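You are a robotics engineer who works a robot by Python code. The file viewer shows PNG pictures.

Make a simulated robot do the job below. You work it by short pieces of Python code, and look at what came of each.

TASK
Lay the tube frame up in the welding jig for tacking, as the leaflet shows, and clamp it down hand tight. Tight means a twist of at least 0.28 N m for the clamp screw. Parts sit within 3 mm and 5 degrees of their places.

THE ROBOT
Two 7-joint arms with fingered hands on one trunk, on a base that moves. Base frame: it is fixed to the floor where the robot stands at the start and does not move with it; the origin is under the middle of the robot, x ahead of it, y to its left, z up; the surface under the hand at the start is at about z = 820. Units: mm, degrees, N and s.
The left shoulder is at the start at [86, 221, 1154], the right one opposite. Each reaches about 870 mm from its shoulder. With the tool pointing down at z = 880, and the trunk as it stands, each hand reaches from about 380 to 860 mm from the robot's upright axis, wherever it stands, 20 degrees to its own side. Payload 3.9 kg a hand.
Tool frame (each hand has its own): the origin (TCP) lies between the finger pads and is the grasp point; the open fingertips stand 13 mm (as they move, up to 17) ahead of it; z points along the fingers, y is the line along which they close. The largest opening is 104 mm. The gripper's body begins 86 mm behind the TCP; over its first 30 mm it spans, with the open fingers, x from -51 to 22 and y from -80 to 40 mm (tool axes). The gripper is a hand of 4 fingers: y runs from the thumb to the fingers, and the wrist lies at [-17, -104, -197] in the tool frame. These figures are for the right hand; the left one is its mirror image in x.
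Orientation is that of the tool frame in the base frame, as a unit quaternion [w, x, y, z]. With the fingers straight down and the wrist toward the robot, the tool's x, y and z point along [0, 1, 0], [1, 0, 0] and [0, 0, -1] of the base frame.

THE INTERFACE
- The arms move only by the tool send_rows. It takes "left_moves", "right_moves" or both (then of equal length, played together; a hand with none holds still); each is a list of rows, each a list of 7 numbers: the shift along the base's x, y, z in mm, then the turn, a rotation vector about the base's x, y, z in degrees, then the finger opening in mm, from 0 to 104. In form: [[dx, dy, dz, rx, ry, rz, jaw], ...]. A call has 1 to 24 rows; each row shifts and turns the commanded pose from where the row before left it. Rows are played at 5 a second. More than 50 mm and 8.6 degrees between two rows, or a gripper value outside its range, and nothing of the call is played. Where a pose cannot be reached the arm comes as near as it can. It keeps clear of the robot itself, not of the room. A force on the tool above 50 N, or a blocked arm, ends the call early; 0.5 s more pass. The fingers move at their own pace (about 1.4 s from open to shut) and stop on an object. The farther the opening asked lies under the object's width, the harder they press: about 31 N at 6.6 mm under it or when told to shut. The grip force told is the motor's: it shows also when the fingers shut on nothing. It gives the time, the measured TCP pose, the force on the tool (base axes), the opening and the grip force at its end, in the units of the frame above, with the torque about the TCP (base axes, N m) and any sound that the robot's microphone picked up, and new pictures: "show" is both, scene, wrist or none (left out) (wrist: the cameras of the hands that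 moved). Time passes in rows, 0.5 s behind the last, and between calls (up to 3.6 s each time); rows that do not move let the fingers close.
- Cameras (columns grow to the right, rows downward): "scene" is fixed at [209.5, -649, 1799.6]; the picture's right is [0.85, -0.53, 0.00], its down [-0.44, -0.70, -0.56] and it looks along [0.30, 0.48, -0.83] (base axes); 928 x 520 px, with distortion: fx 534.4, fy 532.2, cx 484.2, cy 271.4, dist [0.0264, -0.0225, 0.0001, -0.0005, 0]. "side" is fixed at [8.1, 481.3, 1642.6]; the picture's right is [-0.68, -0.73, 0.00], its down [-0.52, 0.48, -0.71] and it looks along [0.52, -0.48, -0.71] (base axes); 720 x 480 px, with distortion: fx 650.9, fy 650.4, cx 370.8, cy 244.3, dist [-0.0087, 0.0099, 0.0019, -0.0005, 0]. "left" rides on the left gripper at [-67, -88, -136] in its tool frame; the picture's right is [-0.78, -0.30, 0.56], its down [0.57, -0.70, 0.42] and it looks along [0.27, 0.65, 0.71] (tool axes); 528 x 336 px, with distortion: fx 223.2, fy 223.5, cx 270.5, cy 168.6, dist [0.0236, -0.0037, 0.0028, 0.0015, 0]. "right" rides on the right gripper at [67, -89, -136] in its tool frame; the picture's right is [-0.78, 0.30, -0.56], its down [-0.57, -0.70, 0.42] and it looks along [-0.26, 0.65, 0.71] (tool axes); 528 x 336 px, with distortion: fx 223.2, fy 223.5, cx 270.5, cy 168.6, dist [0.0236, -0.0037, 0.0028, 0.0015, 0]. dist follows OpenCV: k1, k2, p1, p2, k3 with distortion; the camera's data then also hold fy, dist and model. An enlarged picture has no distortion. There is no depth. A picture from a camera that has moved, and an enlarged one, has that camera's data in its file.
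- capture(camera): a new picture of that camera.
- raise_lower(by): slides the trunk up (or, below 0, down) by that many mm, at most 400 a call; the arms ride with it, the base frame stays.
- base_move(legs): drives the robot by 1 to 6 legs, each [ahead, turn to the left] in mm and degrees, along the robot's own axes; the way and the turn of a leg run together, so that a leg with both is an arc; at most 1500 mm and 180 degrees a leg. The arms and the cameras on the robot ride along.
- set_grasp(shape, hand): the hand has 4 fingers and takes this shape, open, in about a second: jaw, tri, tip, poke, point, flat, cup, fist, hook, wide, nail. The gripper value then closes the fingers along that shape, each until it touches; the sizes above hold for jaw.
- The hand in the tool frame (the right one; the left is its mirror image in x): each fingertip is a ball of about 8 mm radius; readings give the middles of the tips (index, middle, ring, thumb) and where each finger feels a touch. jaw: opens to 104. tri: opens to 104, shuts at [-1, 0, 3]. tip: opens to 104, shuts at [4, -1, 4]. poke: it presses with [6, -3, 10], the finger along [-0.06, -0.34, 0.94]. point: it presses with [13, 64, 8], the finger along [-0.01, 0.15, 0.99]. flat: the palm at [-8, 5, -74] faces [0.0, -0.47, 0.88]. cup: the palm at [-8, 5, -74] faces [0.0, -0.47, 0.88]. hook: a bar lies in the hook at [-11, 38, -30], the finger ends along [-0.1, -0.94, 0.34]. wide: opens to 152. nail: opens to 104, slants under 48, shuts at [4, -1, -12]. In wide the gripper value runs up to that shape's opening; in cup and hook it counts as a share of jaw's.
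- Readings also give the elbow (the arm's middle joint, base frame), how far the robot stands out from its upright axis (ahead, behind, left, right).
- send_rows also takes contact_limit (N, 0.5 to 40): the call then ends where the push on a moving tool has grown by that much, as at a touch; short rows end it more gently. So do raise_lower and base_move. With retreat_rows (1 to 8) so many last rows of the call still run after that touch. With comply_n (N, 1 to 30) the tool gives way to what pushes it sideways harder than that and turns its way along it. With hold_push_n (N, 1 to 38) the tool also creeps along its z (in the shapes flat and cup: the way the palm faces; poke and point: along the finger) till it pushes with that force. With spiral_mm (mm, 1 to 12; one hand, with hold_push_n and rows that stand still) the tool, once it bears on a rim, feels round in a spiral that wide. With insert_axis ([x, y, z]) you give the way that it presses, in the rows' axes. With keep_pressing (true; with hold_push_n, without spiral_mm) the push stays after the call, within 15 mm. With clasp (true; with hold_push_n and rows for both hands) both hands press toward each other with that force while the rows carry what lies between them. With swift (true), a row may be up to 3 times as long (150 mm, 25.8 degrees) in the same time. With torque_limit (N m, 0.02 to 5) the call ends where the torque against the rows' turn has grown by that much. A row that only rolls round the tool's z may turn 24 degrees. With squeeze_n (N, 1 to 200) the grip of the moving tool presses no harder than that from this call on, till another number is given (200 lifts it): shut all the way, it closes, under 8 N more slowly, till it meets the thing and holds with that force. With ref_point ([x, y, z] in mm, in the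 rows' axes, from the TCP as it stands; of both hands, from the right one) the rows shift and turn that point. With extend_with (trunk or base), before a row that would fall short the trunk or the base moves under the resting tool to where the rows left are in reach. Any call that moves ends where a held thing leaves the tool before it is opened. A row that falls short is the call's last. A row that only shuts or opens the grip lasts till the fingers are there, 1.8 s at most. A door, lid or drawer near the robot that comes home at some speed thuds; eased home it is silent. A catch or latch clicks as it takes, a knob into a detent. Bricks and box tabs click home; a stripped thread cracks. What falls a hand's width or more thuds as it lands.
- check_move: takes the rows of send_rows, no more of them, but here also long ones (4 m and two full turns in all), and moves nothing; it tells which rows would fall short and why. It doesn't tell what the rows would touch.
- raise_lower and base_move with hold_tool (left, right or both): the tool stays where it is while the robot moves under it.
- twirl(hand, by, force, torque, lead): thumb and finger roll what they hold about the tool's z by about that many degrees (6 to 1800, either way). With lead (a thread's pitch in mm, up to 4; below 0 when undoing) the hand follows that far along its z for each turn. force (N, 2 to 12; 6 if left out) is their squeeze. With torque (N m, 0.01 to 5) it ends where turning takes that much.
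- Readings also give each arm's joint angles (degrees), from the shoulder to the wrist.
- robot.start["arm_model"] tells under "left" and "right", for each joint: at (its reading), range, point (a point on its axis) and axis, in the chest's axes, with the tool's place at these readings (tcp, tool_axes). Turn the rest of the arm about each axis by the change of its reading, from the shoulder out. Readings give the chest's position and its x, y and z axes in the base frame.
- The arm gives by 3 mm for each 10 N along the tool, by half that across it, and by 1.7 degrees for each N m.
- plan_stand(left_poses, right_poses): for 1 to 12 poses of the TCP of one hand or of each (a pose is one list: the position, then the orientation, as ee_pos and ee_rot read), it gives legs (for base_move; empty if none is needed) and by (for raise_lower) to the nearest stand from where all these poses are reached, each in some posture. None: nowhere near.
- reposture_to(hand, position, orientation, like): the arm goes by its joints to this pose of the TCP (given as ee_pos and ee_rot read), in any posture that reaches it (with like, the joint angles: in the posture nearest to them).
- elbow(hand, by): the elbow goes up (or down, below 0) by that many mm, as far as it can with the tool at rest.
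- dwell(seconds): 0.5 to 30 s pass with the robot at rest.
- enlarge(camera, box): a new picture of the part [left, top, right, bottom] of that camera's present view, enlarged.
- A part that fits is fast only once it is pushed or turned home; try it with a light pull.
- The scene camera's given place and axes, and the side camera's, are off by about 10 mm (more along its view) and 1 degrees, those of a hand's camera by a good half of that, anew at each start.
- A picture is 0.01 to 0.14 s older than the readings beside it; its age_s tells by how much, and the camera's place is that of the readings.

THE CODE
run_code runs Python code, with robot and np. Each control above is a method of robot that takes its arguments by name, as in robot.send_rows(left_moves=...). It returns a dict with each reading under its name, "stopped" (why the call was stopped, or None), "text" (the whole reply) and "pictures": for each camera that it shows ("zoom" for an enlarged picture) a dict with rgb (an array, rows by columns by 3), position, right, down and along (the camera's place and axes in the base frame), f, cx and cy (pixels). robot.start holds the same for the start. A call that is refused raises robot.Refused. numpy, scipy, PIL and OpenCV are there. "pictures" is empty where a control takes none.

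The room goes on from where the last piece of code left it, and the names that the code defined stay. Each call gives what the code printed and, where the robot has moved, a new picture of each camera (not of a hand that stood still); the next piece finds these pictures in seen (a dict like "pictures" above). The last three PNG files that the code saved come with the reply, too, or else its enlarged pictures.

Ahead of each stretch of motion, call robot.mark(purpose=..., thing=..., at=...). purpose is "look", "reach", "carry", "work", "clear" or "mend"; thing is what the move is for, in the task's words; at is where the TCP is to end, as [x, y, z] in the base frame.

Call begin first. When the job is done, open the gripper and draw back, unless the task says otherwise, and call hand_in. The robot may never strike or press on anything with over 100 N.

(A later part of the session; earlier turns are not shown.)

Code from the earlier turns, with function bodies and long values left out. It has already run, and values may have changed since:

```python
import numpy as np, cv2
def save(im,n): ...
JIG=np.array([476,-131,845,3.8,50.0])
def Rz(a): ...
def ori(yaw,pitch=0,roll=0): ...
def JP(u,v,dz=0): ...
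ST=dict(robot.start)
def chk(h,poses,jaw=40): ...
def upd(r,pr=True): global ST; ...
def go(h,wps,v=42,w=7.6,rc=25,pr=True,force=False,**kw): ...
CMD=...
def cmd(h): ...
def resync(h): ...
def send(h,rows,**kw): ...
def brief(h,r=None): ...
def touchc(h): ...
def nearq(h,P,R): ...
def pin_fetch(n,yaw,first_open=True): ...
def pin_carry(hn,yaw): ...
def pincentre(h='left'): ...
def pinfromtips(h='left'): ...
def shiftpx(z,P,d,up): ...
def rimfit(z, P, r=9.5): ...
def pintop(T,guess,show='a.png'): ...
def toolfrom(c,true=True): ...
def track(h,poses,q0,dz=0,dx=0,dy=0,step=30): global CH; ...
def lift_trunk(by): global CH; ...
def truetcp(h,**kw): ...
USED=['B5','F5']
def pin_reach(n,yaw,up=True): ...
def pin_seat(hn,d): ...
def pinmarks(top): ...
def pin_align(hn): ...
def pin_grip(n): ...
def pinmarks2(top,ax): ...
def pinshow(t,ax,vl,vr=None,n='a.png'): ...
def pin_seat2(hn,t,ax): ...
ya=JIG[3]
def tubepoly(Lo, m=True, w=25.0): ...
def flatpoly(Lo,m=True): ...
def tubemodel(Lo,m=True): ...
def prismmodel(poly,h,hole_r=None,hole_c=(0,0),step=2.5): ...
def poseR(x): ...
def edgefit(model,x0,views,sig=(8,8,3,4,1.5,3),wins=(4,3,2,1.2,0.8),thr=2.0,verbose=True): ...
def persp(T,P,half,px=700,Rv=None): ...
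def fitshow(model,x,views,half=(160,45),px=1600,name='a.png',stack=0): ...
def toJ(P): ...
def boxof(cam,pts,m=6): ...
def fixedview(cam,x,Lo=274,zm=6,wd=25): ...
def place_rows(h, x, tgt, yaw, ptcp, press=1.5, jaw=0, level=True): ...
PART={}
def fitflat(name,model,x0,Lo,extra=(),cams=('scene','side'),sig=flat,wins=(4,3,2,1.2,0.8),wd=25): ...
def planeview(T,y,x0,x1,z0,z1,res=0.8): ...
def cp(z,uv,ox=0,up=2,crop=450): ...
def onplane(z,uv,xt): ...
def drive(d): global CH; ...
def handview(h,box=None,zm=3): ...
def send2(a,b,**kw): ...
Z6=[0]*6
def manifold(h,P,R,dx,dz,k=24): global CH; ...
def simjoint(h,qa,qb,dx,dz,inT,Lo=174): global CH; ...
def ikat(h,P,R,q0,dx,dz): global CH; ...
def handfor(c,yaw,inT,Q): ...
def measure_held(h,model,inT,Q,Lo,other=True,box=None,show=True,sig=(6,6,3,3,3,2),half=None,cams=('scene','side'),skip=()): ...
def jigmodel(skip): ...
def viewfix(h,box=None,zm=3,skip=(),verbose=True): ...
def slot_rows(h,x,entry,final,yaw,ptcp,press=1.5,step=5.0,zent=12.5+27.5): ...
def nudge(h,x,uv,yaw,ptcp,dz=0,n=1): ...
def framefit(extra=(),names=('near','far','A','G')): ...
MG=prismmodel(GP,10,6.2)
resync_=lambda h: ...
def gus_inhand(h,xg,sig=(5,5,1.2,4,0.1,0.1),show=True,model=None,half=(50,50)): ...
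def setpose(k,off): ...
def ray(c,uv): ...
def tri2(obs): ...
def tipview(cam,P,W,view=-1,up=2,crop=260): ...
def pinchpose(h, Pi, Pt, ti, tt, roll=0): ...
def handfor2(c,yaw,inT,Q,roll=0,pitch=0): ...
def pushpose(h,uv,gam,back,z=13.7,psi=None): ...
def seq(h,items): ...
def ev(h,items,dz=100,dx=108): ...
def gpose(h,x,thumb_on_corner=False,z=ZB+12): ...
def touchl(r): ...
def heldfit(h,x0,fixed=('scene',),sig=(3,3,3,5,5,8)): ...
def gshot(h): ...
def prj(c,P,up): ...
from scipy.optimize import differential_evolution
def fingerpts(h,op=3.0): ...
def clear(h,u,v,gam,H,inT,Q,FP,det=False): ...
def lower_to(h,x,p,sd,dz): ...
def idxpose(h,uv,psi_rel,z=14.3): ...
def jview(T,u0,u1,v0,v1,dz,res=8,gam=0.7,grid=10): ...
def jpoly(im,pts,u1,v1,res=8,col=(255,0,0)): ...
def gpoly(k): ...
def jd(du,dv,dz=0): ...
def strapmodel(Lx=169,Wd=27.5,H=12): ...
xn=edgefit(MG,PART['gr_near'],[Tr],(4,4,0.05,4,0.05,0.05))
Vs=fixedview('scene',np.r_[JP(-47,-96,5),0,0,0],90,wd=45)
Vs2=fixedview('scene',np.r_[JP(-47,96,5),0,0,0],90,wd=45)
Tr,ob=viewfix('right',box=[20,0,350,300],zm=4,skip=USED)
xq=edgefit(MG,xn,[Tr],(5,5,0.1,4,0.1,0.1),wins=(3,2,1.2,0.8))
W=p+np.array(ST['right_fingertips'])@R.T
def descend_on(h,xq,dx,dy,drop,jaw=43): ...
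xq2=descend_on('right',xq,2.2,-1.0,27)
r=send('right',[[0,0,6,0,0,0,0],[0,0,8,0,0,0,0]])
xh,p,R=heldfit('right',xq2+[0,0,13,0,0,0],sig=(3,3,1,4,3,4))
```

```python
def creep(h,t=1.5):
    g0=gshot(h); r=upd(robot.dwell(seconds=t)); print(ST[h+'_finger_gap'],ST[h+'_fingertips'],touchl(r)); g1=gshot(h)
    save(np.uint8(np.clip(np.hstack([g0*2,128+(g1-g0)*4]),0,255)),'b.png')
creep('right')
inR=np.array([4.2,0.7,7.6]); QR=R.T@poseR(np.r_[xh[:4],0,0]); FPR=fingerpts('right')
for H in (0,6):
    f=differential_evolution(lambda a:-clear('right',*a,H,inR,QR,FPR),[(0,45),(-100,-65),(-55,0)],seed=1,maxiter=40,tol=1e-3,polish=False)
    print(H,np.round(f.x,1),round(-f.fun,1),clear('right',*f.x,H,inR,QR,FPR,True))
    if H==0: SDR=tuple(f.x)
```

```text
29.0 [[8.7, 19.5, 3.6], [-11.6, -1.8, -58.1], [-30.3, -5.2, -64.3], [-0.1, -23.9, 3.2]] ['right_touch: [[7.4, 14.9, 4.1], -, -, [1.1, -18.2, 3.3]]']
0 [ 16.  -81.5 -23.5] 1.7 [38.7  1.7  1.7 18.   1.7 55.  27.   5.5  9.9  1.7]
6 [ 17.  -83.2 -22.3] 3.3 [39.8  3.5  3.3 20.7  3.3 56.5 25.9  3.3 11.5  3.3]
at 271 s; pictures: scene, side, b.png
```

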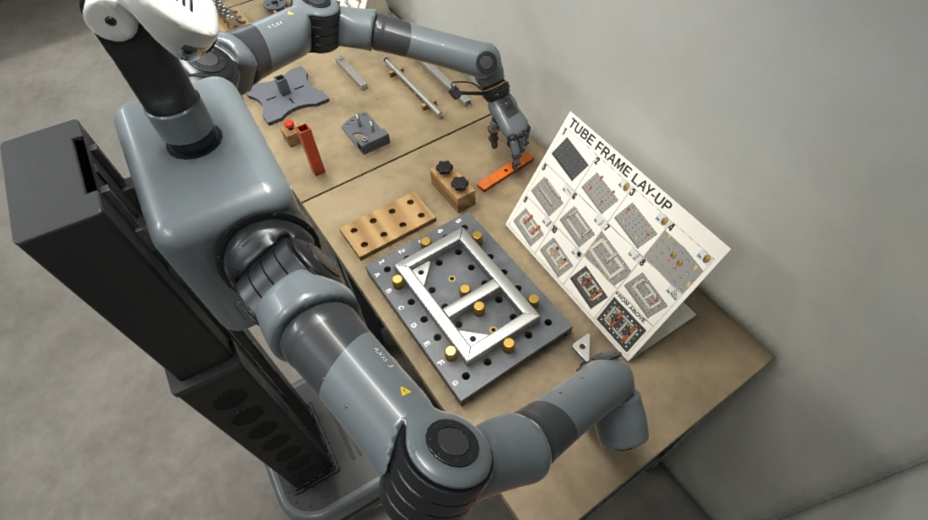

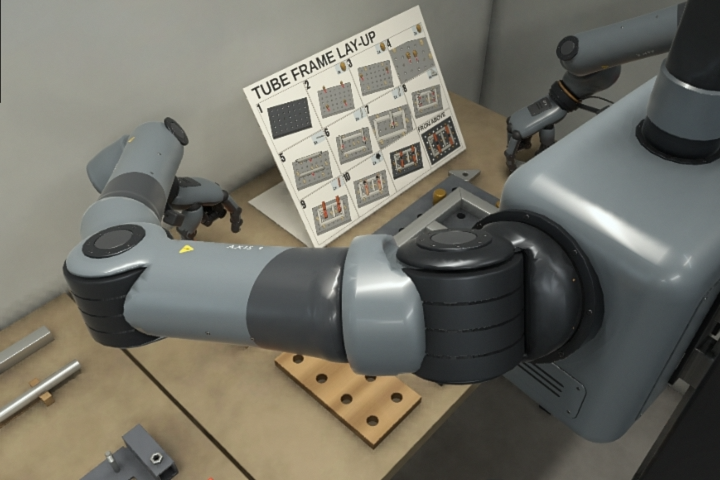

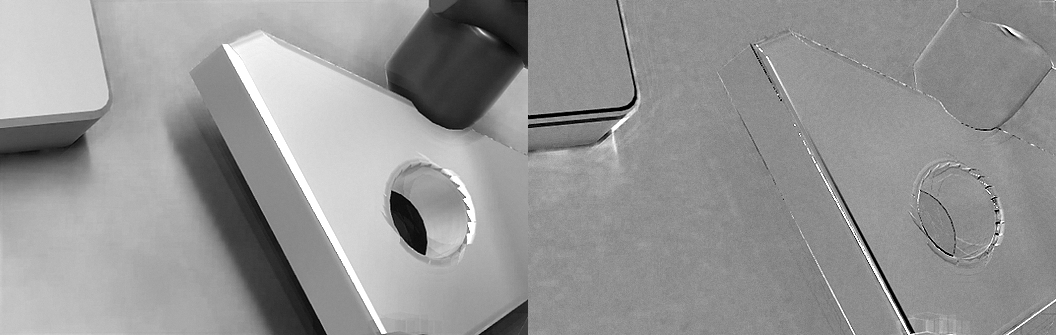

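```python
SDR=(16.2,-81.9,-23.3)
Ph,Rh=handfor(JP(SDR[0],SDR[1],5),ya+SDR[2],inR,QR); p0,Rc=cmd('right')
robot.mark(purpose='carry',thing='gusset for the far-right corner',at=[float(v) for v in Ph])
wps=[(p0+[-6,25,62],Rz(16)@Rc,0),(Ph+[6,-25,47],Rz(-12)@Rh,0),(Ph+[0,0,31],Rh,0)]
r=go('right',wps,v=38); print(ST['right_fingertips'],touchl(r))
if not r['stopped']:
    x,p,R=measure_held('right',MG,inR,QR,70,other=False,half=(60,45),sig=(4,4,2,4,3,4),skip=['B2','F2'])
    W=p+np.array(ST['right_fingertips'])@R.T; print('tips in gusset frame',np.round((W[[0,3]]-x[:3])@poseR(x),1))
```

```text
right t274.4 [ 495.8 -199.9  896.2] m-c [ 0.4  2.4 -0.3] [-0.   0.1  0. ] ypr [149.6  -0.5  -0. ] F [0.3, 0.4, -1.4] T [0.03, -0.01, 0.0] gap 29.6 gf 5.9 q [ 44  69 -57 116 111 -87 -99] elb [ 338 -466 1181] | stop: None
[[8.7, 19.5, 3.6], [-11.6, -1.8, -58.1], [-30.3, -5.2, -64.3], [-0.1, -23.9, 3.2]] ['right_touch: [[7.9, 14.5, 4.5], -, -, [0.8, -17.6, 3.1]]']
view right 9 holes; corr [-1.8  1.5 -1. ]
fit [ 4.9210e+02 -2.0383e+02  8.8772e+02 -1.8820e+01 -7.8000e-01 -1.6000e+00] sd [0.03 0.05 0.05 0.11 0.28 0.15] inl 186 / 223
in jig [ 15.79 -80.19  34.87] yaw-ya -23.2 true-cmd [-1.2  2.5 -1.9] in tool [ 4.6 -0.3  6.8]
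tips in gusset frame [[-20.1  -0.2   3.7]
 [ 24.2  -0.2   3. ]]
at 274 s; pictures: scene, right, side
```

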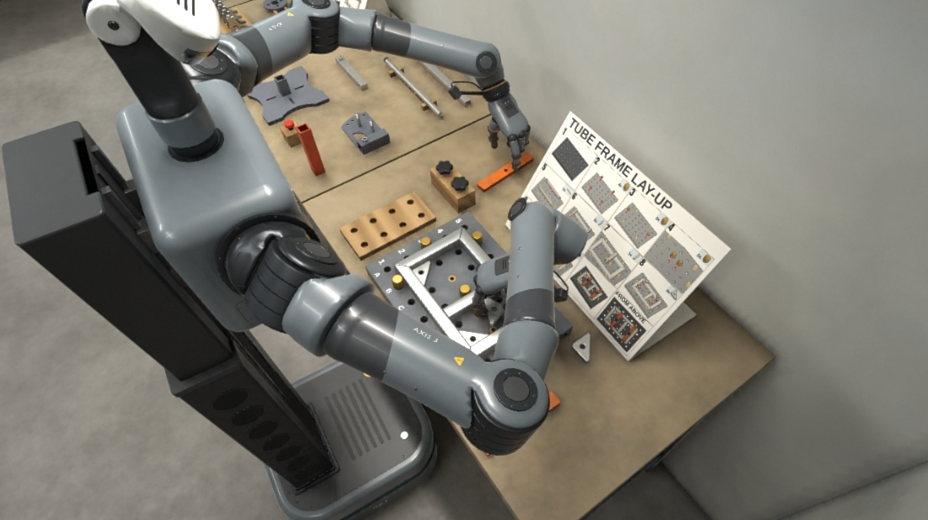

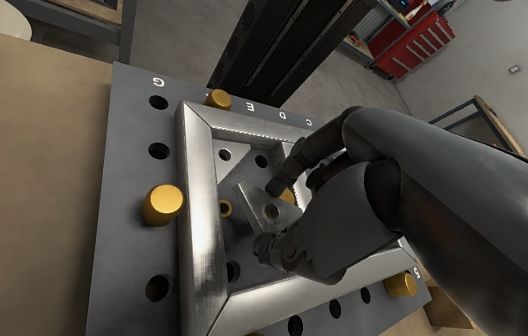

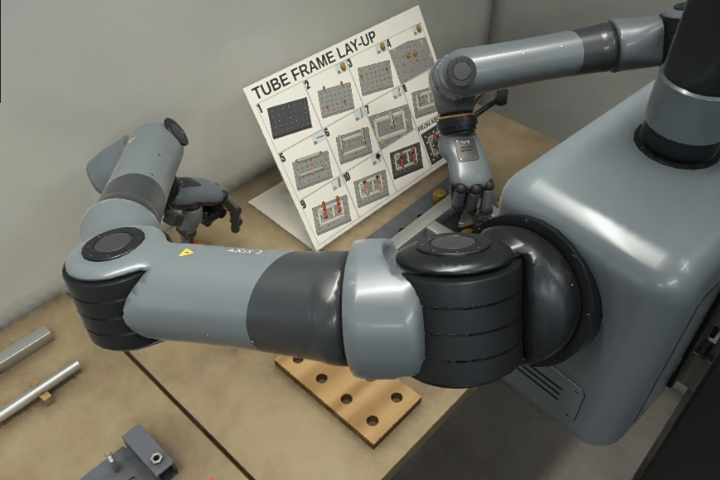

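```python
r=send('right',lower_to('right',x,p,SDR,30),contact_limit=2.5); brief('right'); print(touchl(r))
Tr,ob=viewfix('right',box=[60,60,400,336],zm=4,skip=USED+['B2','F2']); p,R=toolfrom(Tr[0]); print('TCP',np.round(toJ(p),1))
x0=np.r_[p+R@[4.6,-0.3,6.9],ya+SDR[2],0,0]
xs=edgefit(MG,x0,[Tr],(3,3,0.3,4,1,1),wins=(3,2,1.2,.8)); print(np.round(toJ(xs),1),xs[3]-ya)
fitshow(MG,xs,[Tr],(60,60),700,stack=1)
```

```text
right t276.5 [ 495.4 -204.3  864.8] m-c [0. 0. 0.] [0. 0. 0.] ypr [ 1.493e+02 -5.000e-01 -1.000e-01] F [-0.4, 0.3, 0.5] T [-0.01, -0.02, 0.03] gap 29.6 gf 5.8 q [  42   67  -58  114  108  -86 -101] elb [ 336 -463 1165] | stop: stopped in row 5 (right hand): the force on the tool changed by as much as was asked; the commanded pose now lies on the row's line, as far along as the tool got
['right_touch: [[7.4, 14.3, 4.5], -, -, [1.4, -18.3, 3.4]]']
view right 7 holes; corr [-0.1 -0.3 -1.8]
TCP [ 17.7 -80.1  11.7]
fit [ 4.9188e+02 -2.0724e+02  8.5738e+02 -1.9390e+01 -1.3300e+00 -2.1000e-01] sd [0.1  0.21 0.26 0.24 0.43 0.34] inl 63 / 70
[ 15.3 -83.6   4.5] -23.766880149285154
at 277 s; pictures: scene, right, side, a.png
```

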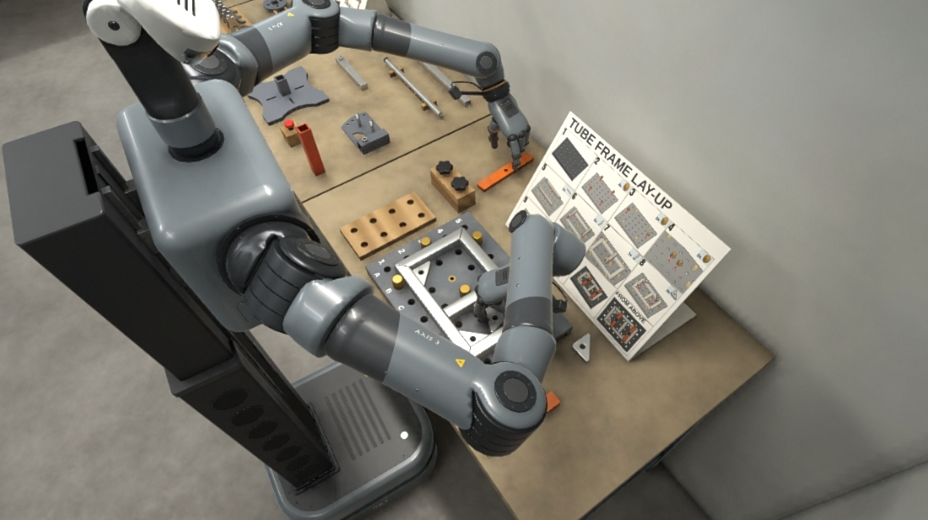

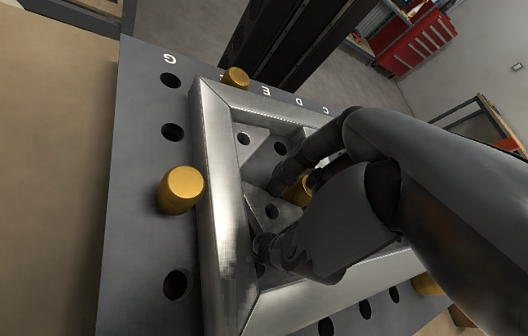

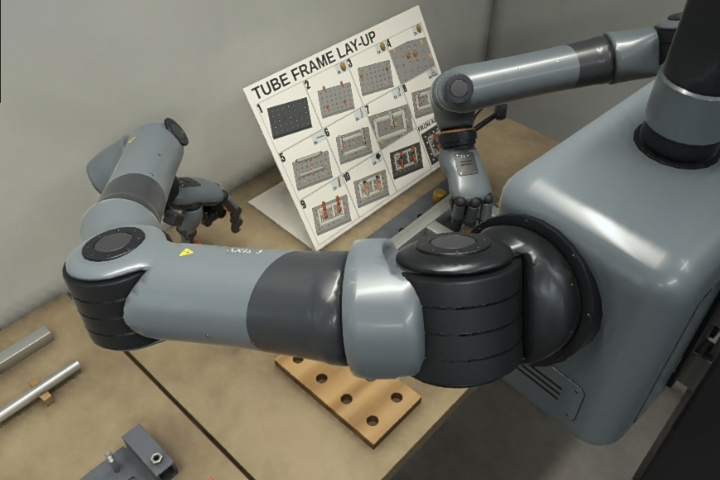

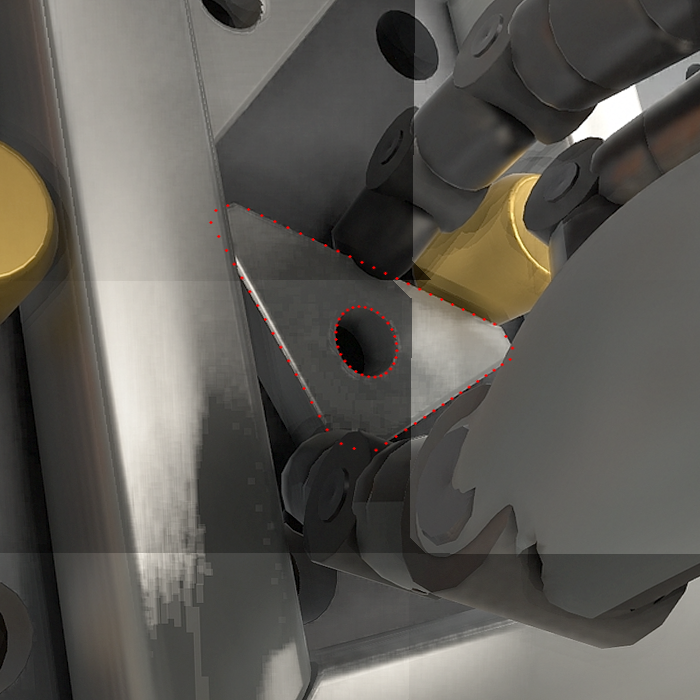

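```python
def thbpose(h,uv,psi_rel,z=14.3):
    R=ori(ya+psi_rel); return JP(uv[0],uv[1],z)-R@[0,-8,0],R
off=p-CMD['right'][0]; print(off)
Pa,Ra=thbpose('right',(-11,-74),168); Pc,_=thbpose('right',(32,-79.3),168); Pa,Pc=Pa-off,Pc-off
robot.mark(purpose='work',thing='gusset: slide it into the far-right corner',at=[float(v) for v in Pc])
r=send('right',[jd(0,0.8,0.8)+[0,0,0,37]]); brief('right'); print(touchl(r))
p0,Rc=cmd('right')
r=go('right',[(p0+[0,0,15],Rc,37),(Pa+[0,0,15],Ra,0),(Pa,Ra,0)],v=20,rc=7,contact_limit=4); print(touchl(r))
Tr,ob=viewfix('right',box=[60,60,400,336],zm=4,skip=USED+['B2','F2']); p,R=toolfrom(Tr[0]); W=p+np.array(ST['right_fingertips'])@R.T; print([np.round(toJ(w),1) for w in W[[0,3]]], p-CMD['right'][0])
xs2=edgefit(MG,np.r_[xs[:2],JIG[2]+5,xs[3],0,0],[Tr],(3,3,0.1,4,.1,.1),wins=(3,2,1.2,.8)); print(np.round(toJ(xs2),1),xs2[3]-ya)
fitshow(MG,xs2,[Tr],(60,60),700,stack=1)
```

```text
[-1.36723797  0.70097873 -0.27665653]
right t277.2 [ 495.  -202.3  866.5] m-c [-0.3  1.2  0.9] [-0.1  0.1  0. ] ypr [149.3  -0.5  -0. ] F [-0.1, 0.5, -0.5] T [-0.01, 0.04, -0.02] gap 32.5 gf 0.0 q [  42   67  -58  114  108  -86 -101] elb [ 336 -463 1165] | stop: None
[]
right t280.0 [ 458.7 -195.8  867.2] m-c [ 0.3  3.5 -0.2] [ 0.2 -0.  -0.2] ypr [172.2  -0.   -0.2] F [0.5, -0.5, -0.2] T [0.05, -0.01, -0.02] gap 0.1 gf 6.2 q [  43   65  -62  121  102  -94 -111] elb [ 343 -454 1166] | stop: None
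[]
view right 6 holes; corr [-1.   2.8 -1.5]
[array([-22.9, -77. ,  10.6]), array([-11. , -71.9,  11.2])] [-2.09362765  2.24660159 -0.48210981]
fit [ 4.9146e+02 -2.0654e+02  8.5778e+02 -1.9730e+01 -4.0000e-02 -5.0000e-02] sd [0.05 0.07 0.1  0.16 0.1  0.1 ] inl 67 / 73
[ 14.9 -82.8   4.9] -24.107026812021655
at 281 s; pictures: scene, right, side, a.png
```

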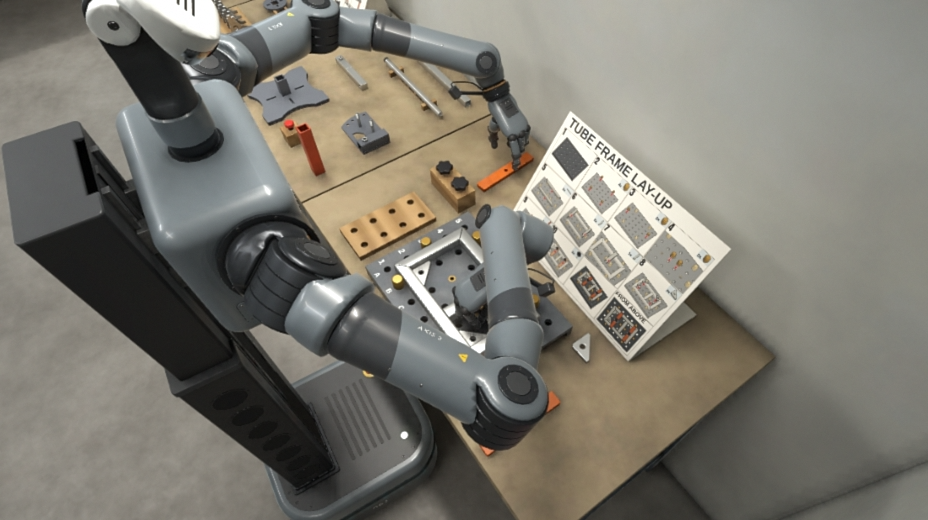

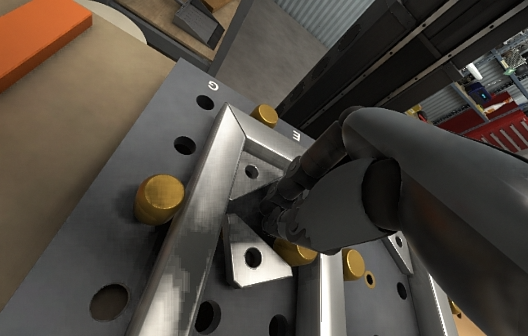

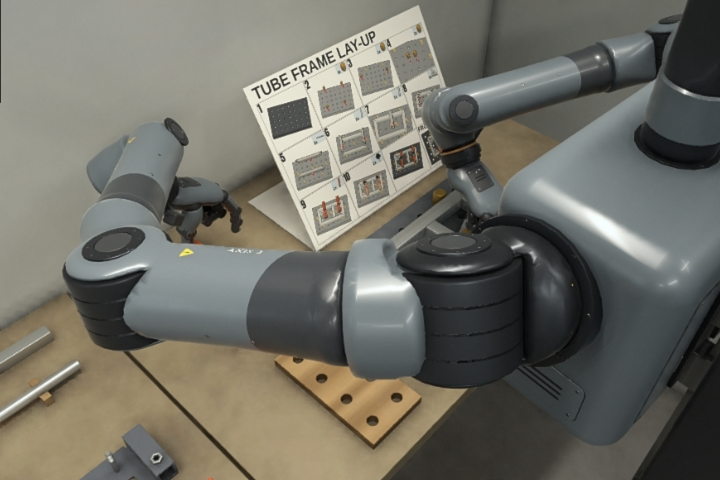

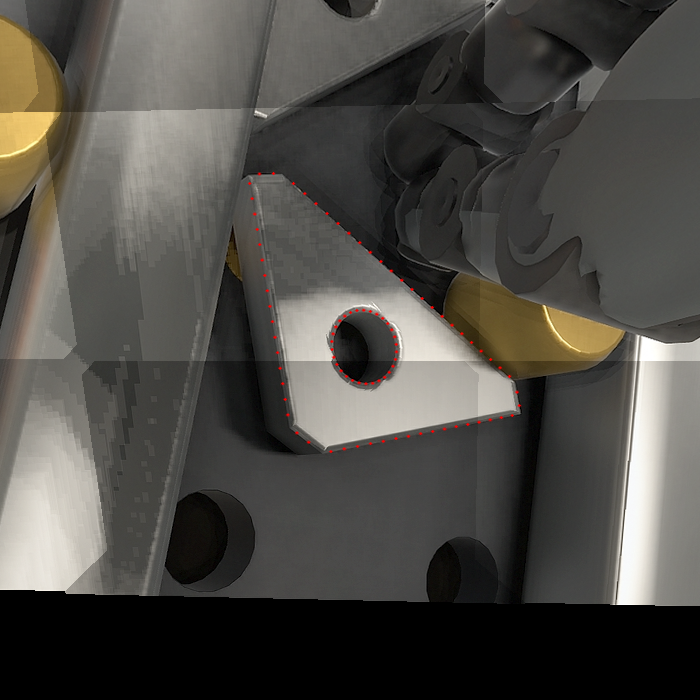

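```python
A=toJ(W[3]); z_=A[2]-0.3; pts=[np.array(A)]+[np.array([u,v,z_]) for u,v in ((-2,-74),(8,-75),(17,-76),(24,-76.8),(28.5,-77.8),(31.8,-78.8))]
rows=[[*(JP(*b)-JP(*a)),0,0,0,0] for a,b in zip(pts,pts[1:])]
r=send('right',rows,contact_limit=3.8); brief('right'); print(touchl(r))
Tr,ob=viewfix('right',box=[60,60,400,336],zm=4,skip=USED+['B2','F2','F4']); p,R=toolfrom(Tr[0]); W=p+np.array(ST['right_fingertips'])@R.T; print([np.round(toJ(w),1) for w in W[[0,3]]], p-CMD['right'][0])
x0=np.r_[JP(45.7,-97.4,5),ya-45,0,0]
xs2=edgefit(MG,x0,[Tr],(4,4,0.1,6,.1,.1),wins=(3,2,1.2,.8)); print(np.round(toJ(xs2),1),xs2[3]-ya)
save(jpoly(jview(Tr,5,75,-125,-55,10,res=10),gpoly('FR'),75,-55,res=10),'a.png')
```

```text
right t285.2 [ 501.2 -201.3  867.4] m-c [-0.4  1.6  0.3] [ 0.2 -0.  -0.2] ypr [172.2  -0.   -0.2] F [0.1, 1.2, 0.1] T [0.0, 0.04, -0.02] gap 0.1 gf 5.9 q [  46   61  -62  112  103  -97 -115] elb [ 363 -435 1158] | stop: None
[]
view right 8 holes; corr [-0.7  0.9 -0.6]
[array([ 17.6, -84.7,   8.4]), array([ 30. , -79.7,  10.8])] [-2.02807848  0.55015829 -0.74281069]
fit [ 5.2386e+02 -2.1869e+02  8.5780e+02 -4.0260e+01 -4.0000e-02 -1.0000e-02] sd [0.06 0.07 0.1  0.17 0.1  0.1 ] inl 62 / 72
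[ 46.3 -97.4   5. ] -44.6422673119657
at 286 s; pictures: scene, right, side, a.png
```

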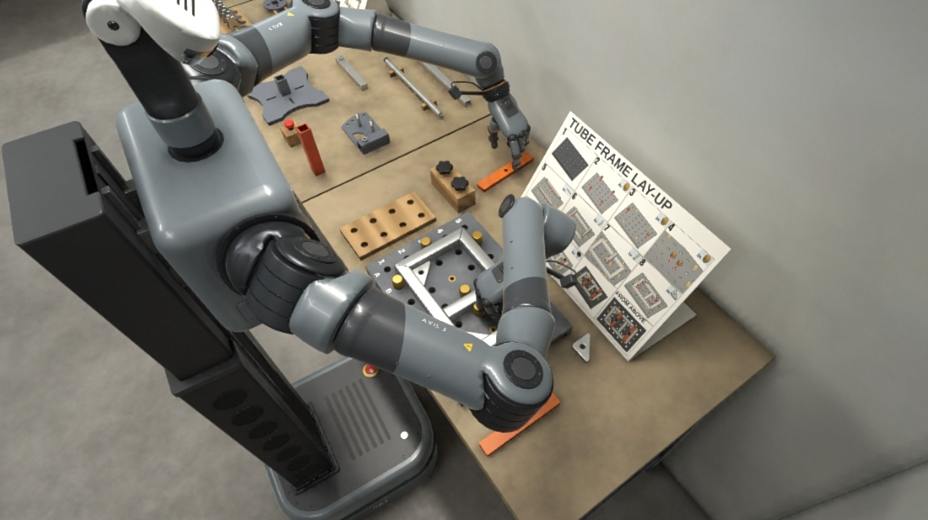

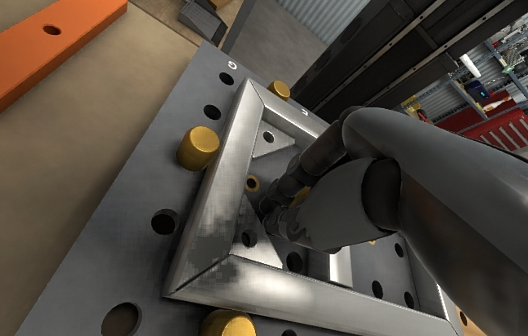

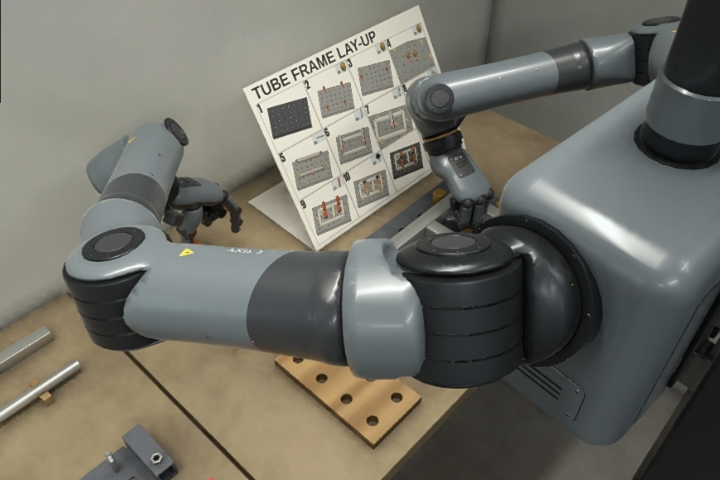

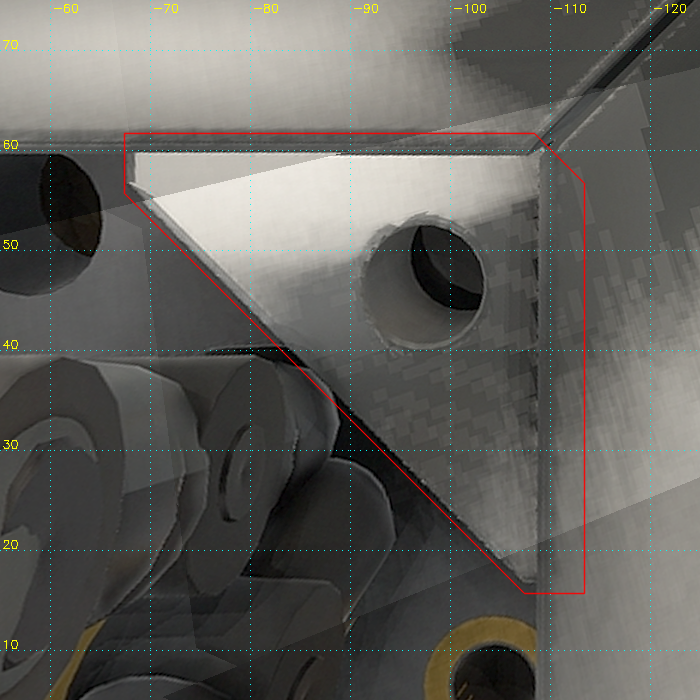

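```python
Pg,Rp=gpose('right',PART['gr_far']); p0,Rc=cmd('right')
robot.mark(purpose='reach',thing='fourth gusset',at=[float(v) for v in Pg])
wps=[(p0+jd(-4,1,7),Rc,0),(p0+jd(-4,-2,48),Rz(-5)@Rc,8),(Pg+[-12,16,72],Rz(6)@Rp,43),(Pg+[0,0,26],Rp,43)]
r=go('right',wps)
Tr,ob=viewfix('right',box=[20,0,350,300],zm=4,skip=USED+['B2','F2','F4']); p,R=toolfrom(Tr[0]); print(p-CMD['right'][0],ST['right_fingertips'])
xq=edgefit(MG,PART['gr_far'],[Tr],(5,5,0.1,4,0.1,0.1),wins=(3,2,1.2,0.8)); W=p+np.array([[8.7,28.8,3.8],[0,0,0],[0,0,0],[-0.3,-30.4,3.0]])@R.T
print('tips in gusset frame',np.round((W[[0,3]]-xq[:3])@poseR(xq),1))
fitshow(MG,xq,[Tr],(50,50),600,stack=1,name='b.png')
```

```text
right t288.4 [ 618.5 -333.9  859.4] m-c [-0.1 -0.7  0.5] [-0.   0.4 -0. ] ypr [129.8  -0.2   0.3] F [-1.0, 0.7, 0.2] T [-0.01, -0.01, -0.01] gap 41.8 gf 0.1 q [  46   61  -54   74  111  -92 -113] elb [ 366 -439 1167] | stop: None
view right 6 holes; corr [-1.3  1.2 -1.2]
[-1.26788225  0.83752761 -0.27770653] [[9.1, 28.9, 3.6], [-11.2, -3.4, -46.0], [-30.3, -7.4, -54.3], [-0.7, -30.4, 3.3]]
fit [ 6.1816e+02 -3.3868e+02  8.2579e+02  1.4059e+02  2.0000e-02  1.0000e-02] sd [0.05 0.08 0.1  0.17 0.1  0.1 ] inl 64 / 70
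tips in gusset frame [[ 34.6  -1.2  29.2]
 [-25.3   1.1  29.6]]
at 288 s; pictures: scene, right, side, b.png
```

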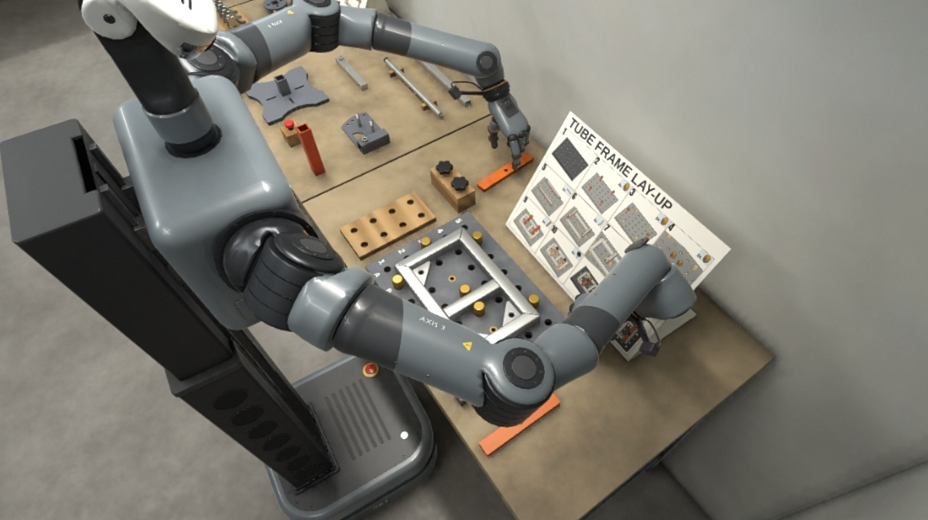

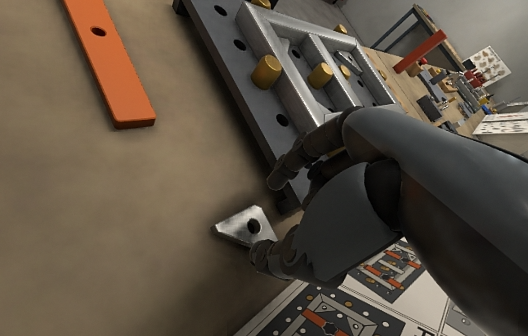

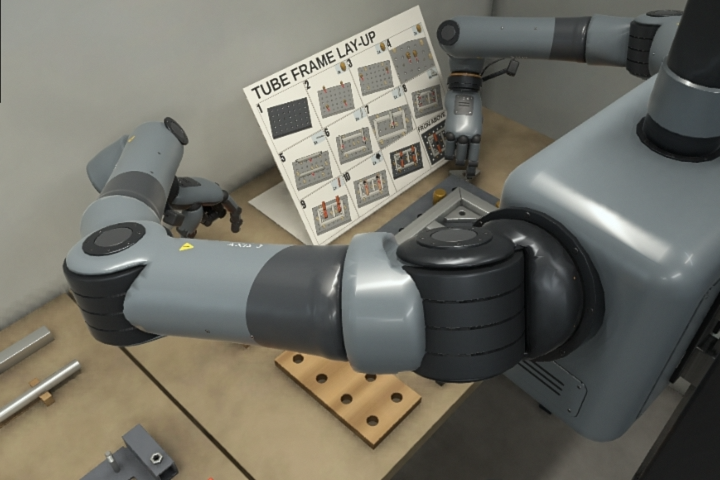

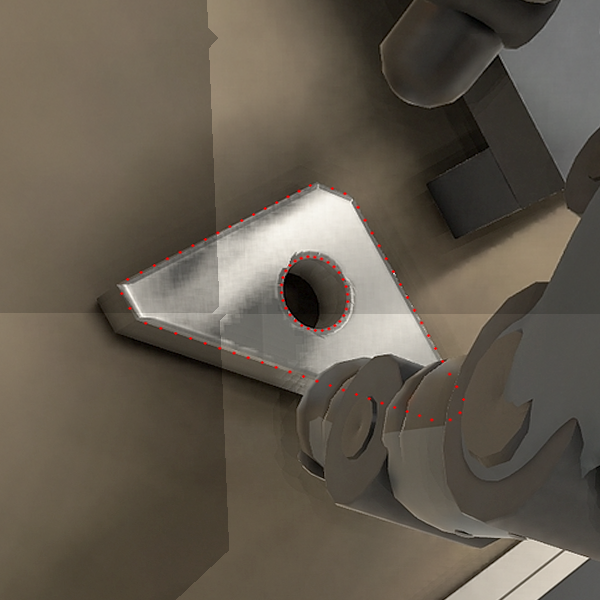

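```python
xq2=descend_on('right',xq,-2.1,0,25.5)
```

```text
right t290.6 [ 620.6 -334.1  834.1] m-c [0. 0. 0.] [0. 0. 0.] ypr [ 1.298e+02 -1.000e-01  3.000e-01] F [-0.6, -0.1, 0.7] T [-0.03, 0.0, -0.02] gap 42.1 gf 0.1 q [  46   57  -55   70  109  -91 -116] elb [ 373 -427 1154] | stop: stopped in row 5 (right hand): the force on the tool changed by as much as was asked; the commanded pose now lies on the row's line, as far along as the tool got
['right_touch: [-, -, -, [4.2, -33.9, 12.8]]']
fit [ 618.39 -339.37  825.43  140.52   -0.      0.  ] sd [0.05 0.12 0.14 0.18 0.1  0.1 ] inl 65 / 67
tips in gusset frame [[31.9, -1.2, 4.1], [-28.2, 0.2, 4.2]]
at 291 s; pictures: scene, right, side, a.png
```

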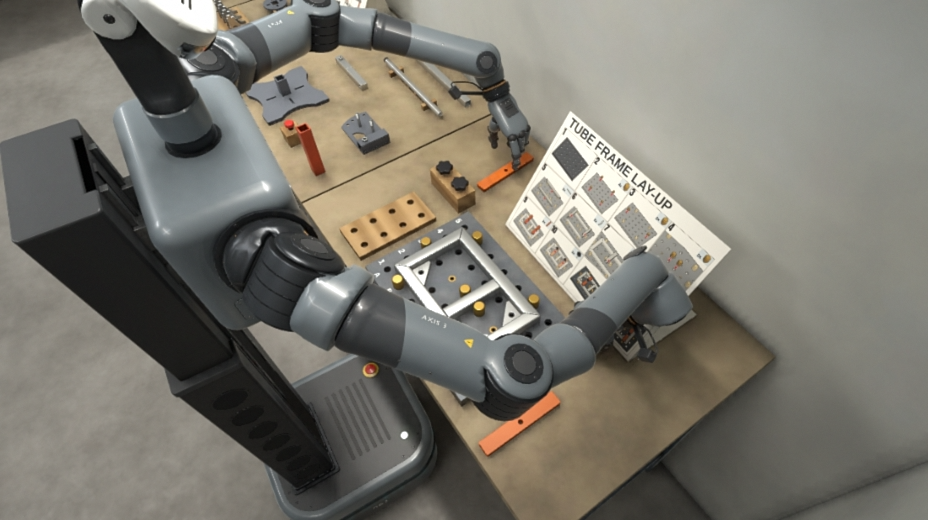

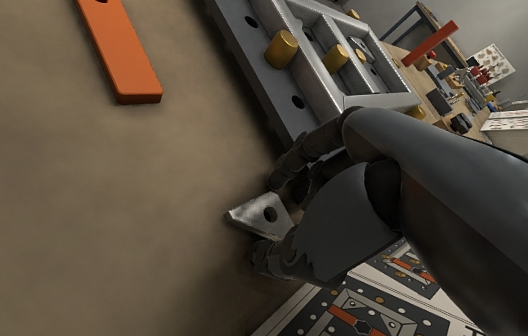

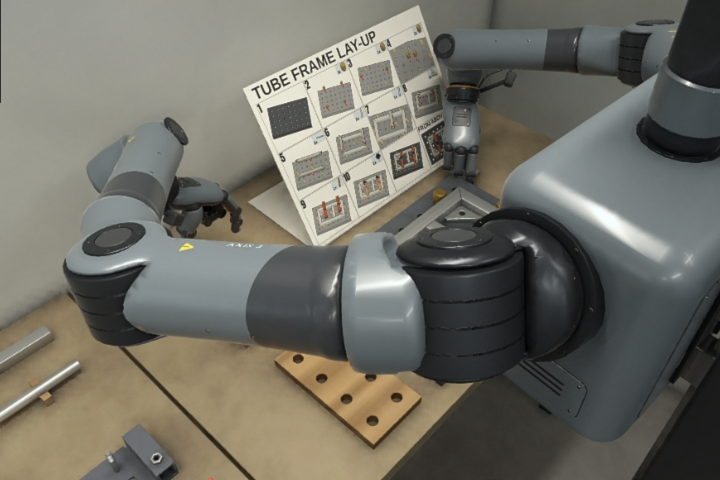

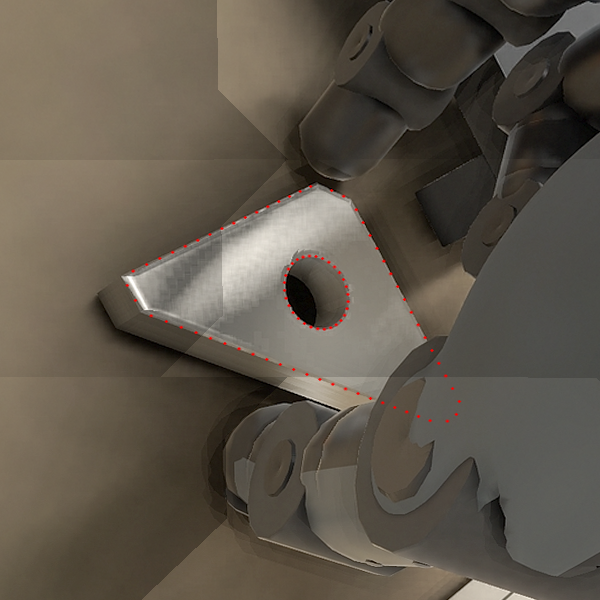

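```python
r=send('right',[Z6+[43]],hold_push_n=3); brief('right'); print(touchl(r))
r=send('right',[Z6+[0]]*2,squeeze_n=6,hold_push_n=3); brief('right'); print(ST['right_fingertips'],touchl(r))
r=send('right',[[0,0,6,0,0,0,0],[0,0,8,0,0,0,0]]); brief('right'); print(ST['right_fingertips'],touchl(r))
xh,p,R=heldfit('right',xq2+[0,0,13,0,0,0],sig=(3,3,1,4,3,4))
inR=np.array([4.2,-3.2,7.2]); QR=R.T@poseR(np.r_[xh[:4],0,0])
SDF=(46.6-21,96.8-21,45)
Ph,Rh=handfor(JP(SDF[0],SDF[1],5),ya+SDF[2],inR,QR); p0,Rc=cmd('right')
wps=[(p0+[-8,8,62],Rz(-14)@Rc,0),(Ph+[8,-25,47],Rz(12)@Rh,0),(Ph+[0,0,31],Rh,0)]
Pa,Ra=pushpose('right',SDF[:2],45,29)
print(chk('right',[(w[0],w[1]) for w in wps]+[(Ph,Rh),(Pa,Ra)],0)['text'][:500])
```

```text
right t290.9 [ 620.7 -334.1  834.1] m-c [0. 0. 0.] [0. 0. 0.] ypr [129.7  -0.    0.4] F [-0.8, -0.2, 1.2] T [0.01, 0.03, 0.0] gap 42.1 gf 0.1 q [  46   57  -55   70  109  -91 -116] elb [ 373 -427 1154] | stop: None
['right_touch: [-, -, -, [3.5, -33.7, 14.2]]']
right t292.0 [ 620.7 -333.7  834.4] m-c [0. 0. 0.] [0. 0. 0.] ypr [129.7  -0.    0.4] F [-0.1, -0.1, 3.6] T [0.03, 0.1, -0.03] gap 27.7 gf 5.7 q [  46   57  -55   70  109  -91 -115] elb [ 373 -427 1154] | stop: None
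[[9.1, 21.7, 5.1], [-11.2, -3.5, -47.4], [-30.1, -7.3, -56.4], [0.0, -23.4, 2.3]] ['right_touch: [[10.2, 17.6, 7.8], -, -, [1.5, -17.4, 3.9]]']
right t292.9 [ 619.6 -333.   844.9] m-c [-1.1  0.7 -3.5] [0.1 0.  0.1] ypr [ 1.299e+02 -1.000e-01  3.000e-01] F [0.9, 0.6, -0.9] T [0.0, -0.03, 0.0] gap 27.6 gf 5.9 q [  46   59  -54   72  110  -92 -114] elb [ 369 -434 1160] | stop: None
[[9.4, 21.7, 3.8], [-10.7, -3.4, -55.6], [-30.1, -5.8, -62.7], [-1.0, -24.0, 3.3]] ['right_touch: [[7.9, 15.6, 4.6], -, -, [1.2, -16.5, 2.9]]']
fit [ 619.43 -338.13  838.5   142.56    1.7     1.36] sd [0.09 0.42 0.54 0.25 0.52 0.46] inl 71 / 80
tips in gusset frame [[25.6, -0.2, 5.1], [-21.2, -0.5, 4.0]] in tool [ 4.1 -3.5  8. ]
every row is in reach
right fingertips at the last pose, as now bent (base frame): [[480.0, -59.0, 860.0], [476.0, -90.0, 919.0], [487.0, -106.0, 927.0], [455.0, -98.0, 861.0]]
at 293 s; pictures: scene, right, side, a.png
```

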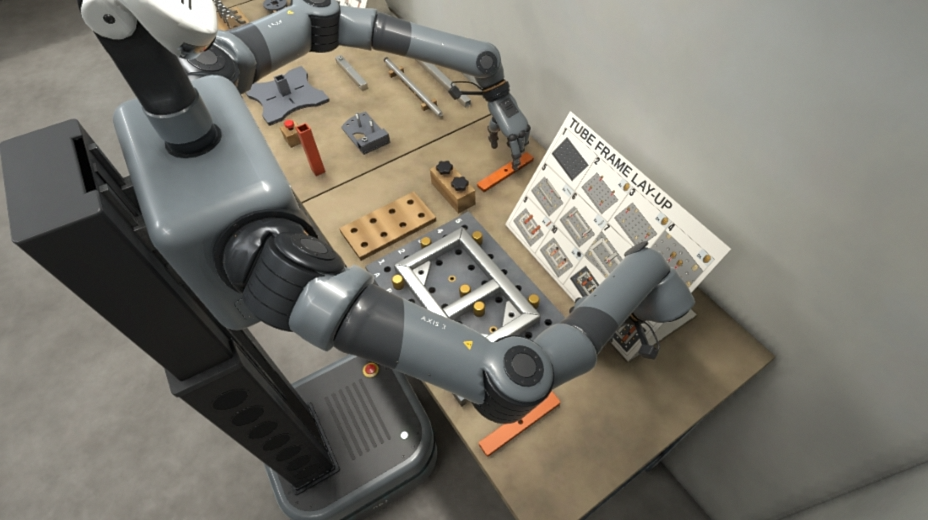

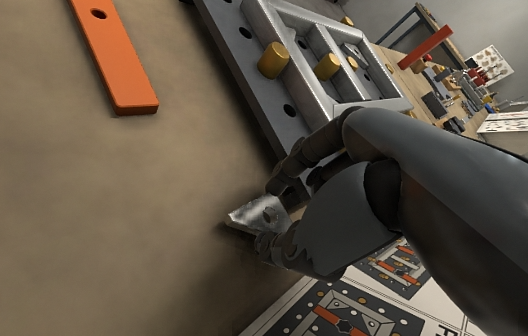

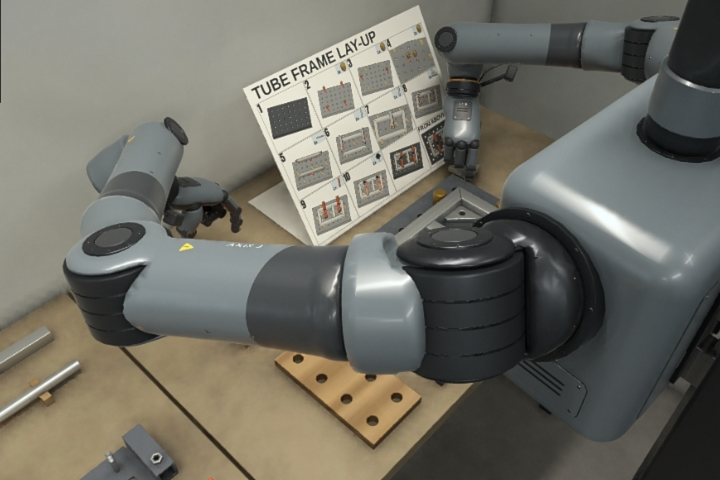

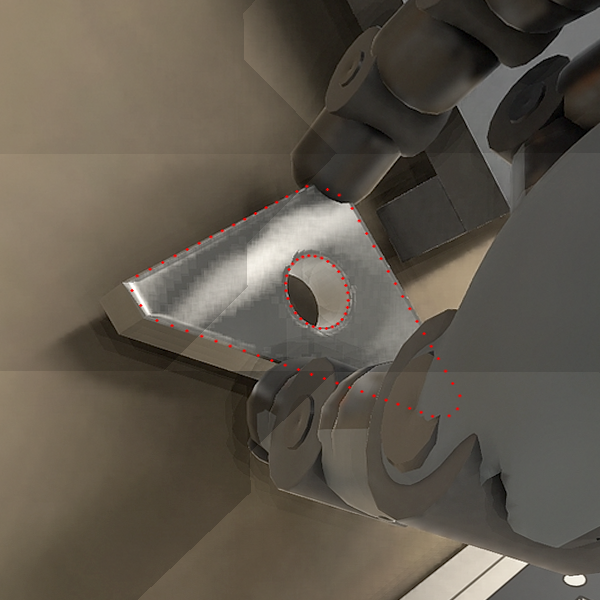

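```python
SDF=(46.6-24.5,96.8-24.5,45)
Ph,Rh=handfor(JP(SDF[0],SDF[1],5),ya+SDF[2],inR,QR); p0,Rc=cmd('right')
robot.mark(purpose='carry',thing='gusset for the far-left corner',at=[float(v) for v in Ph])
wps=[(p0+[-6,4,66],Rz(-14)@Rc,0),(Ph+[8,-25,47],Rz(12)@Rh,0),(Ph+[0,0,31],Rh,0)]
r=go('right',wps,v=38); print(ST['right_fingertips'],touchl(r))
if not r['stopped']:
    x,p,R=measure_held('right',MG,inR,QR,70,other=False,half=(60,45),sig=(4,4,2,4,3,4),skip=['B2','F2','F4'])
    W=p+np.array(ST['right_fingertips'])@R.T; print('tips in gusset frame',np.round((W[[0,3]]-x[:3])@poseR(x),1))
```

```text
right t296.1 [490.3 -53.  893. ] m-c [-1.5 -0.2 -3. ] [-0.2  0.1  0.3] ypr [37.1 -0.1  0.2] F [0.6, -0.3, -0.6] T [0.02, 0.0, 0.04] gap 26.1 gf 6.3 q [ 18  57 -63 140  14 -63  46] elb [ 272 -444 1083] | stop: None
[[9.2, 21.2, 4.4], [-10.8, -2.4, -57.3], [-30.0, -3.9, -63.8], [0.5, -23.3, 3.2]] ['right_touch: [[7.8, 15.0, 5.7], -, -, [0.8, -17.1, 4.4]]']
view right 8 holes; corr [ 0.3  0.2 -0.6]
fit [ 4.8514e+02 -5.1510e+01  8.8457e+02  4.7040e+01  2.5800e+00  8.8000e-01] sd [0.07 0.06 0.11 0.24 0.34 0.39] inl 114 / 151
in jig [20.49 72.21 31.72] yaw-ya 42.66 true-cmd [-0.3  0.4 -3.1] in tool [ 4.6 -4.6  8.4]
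tips in gusset frame [[ 26.    0.2   5.2]
 [-19.4  -0.8   4.3]]
at 296 s; pictures: scene, right, side
```

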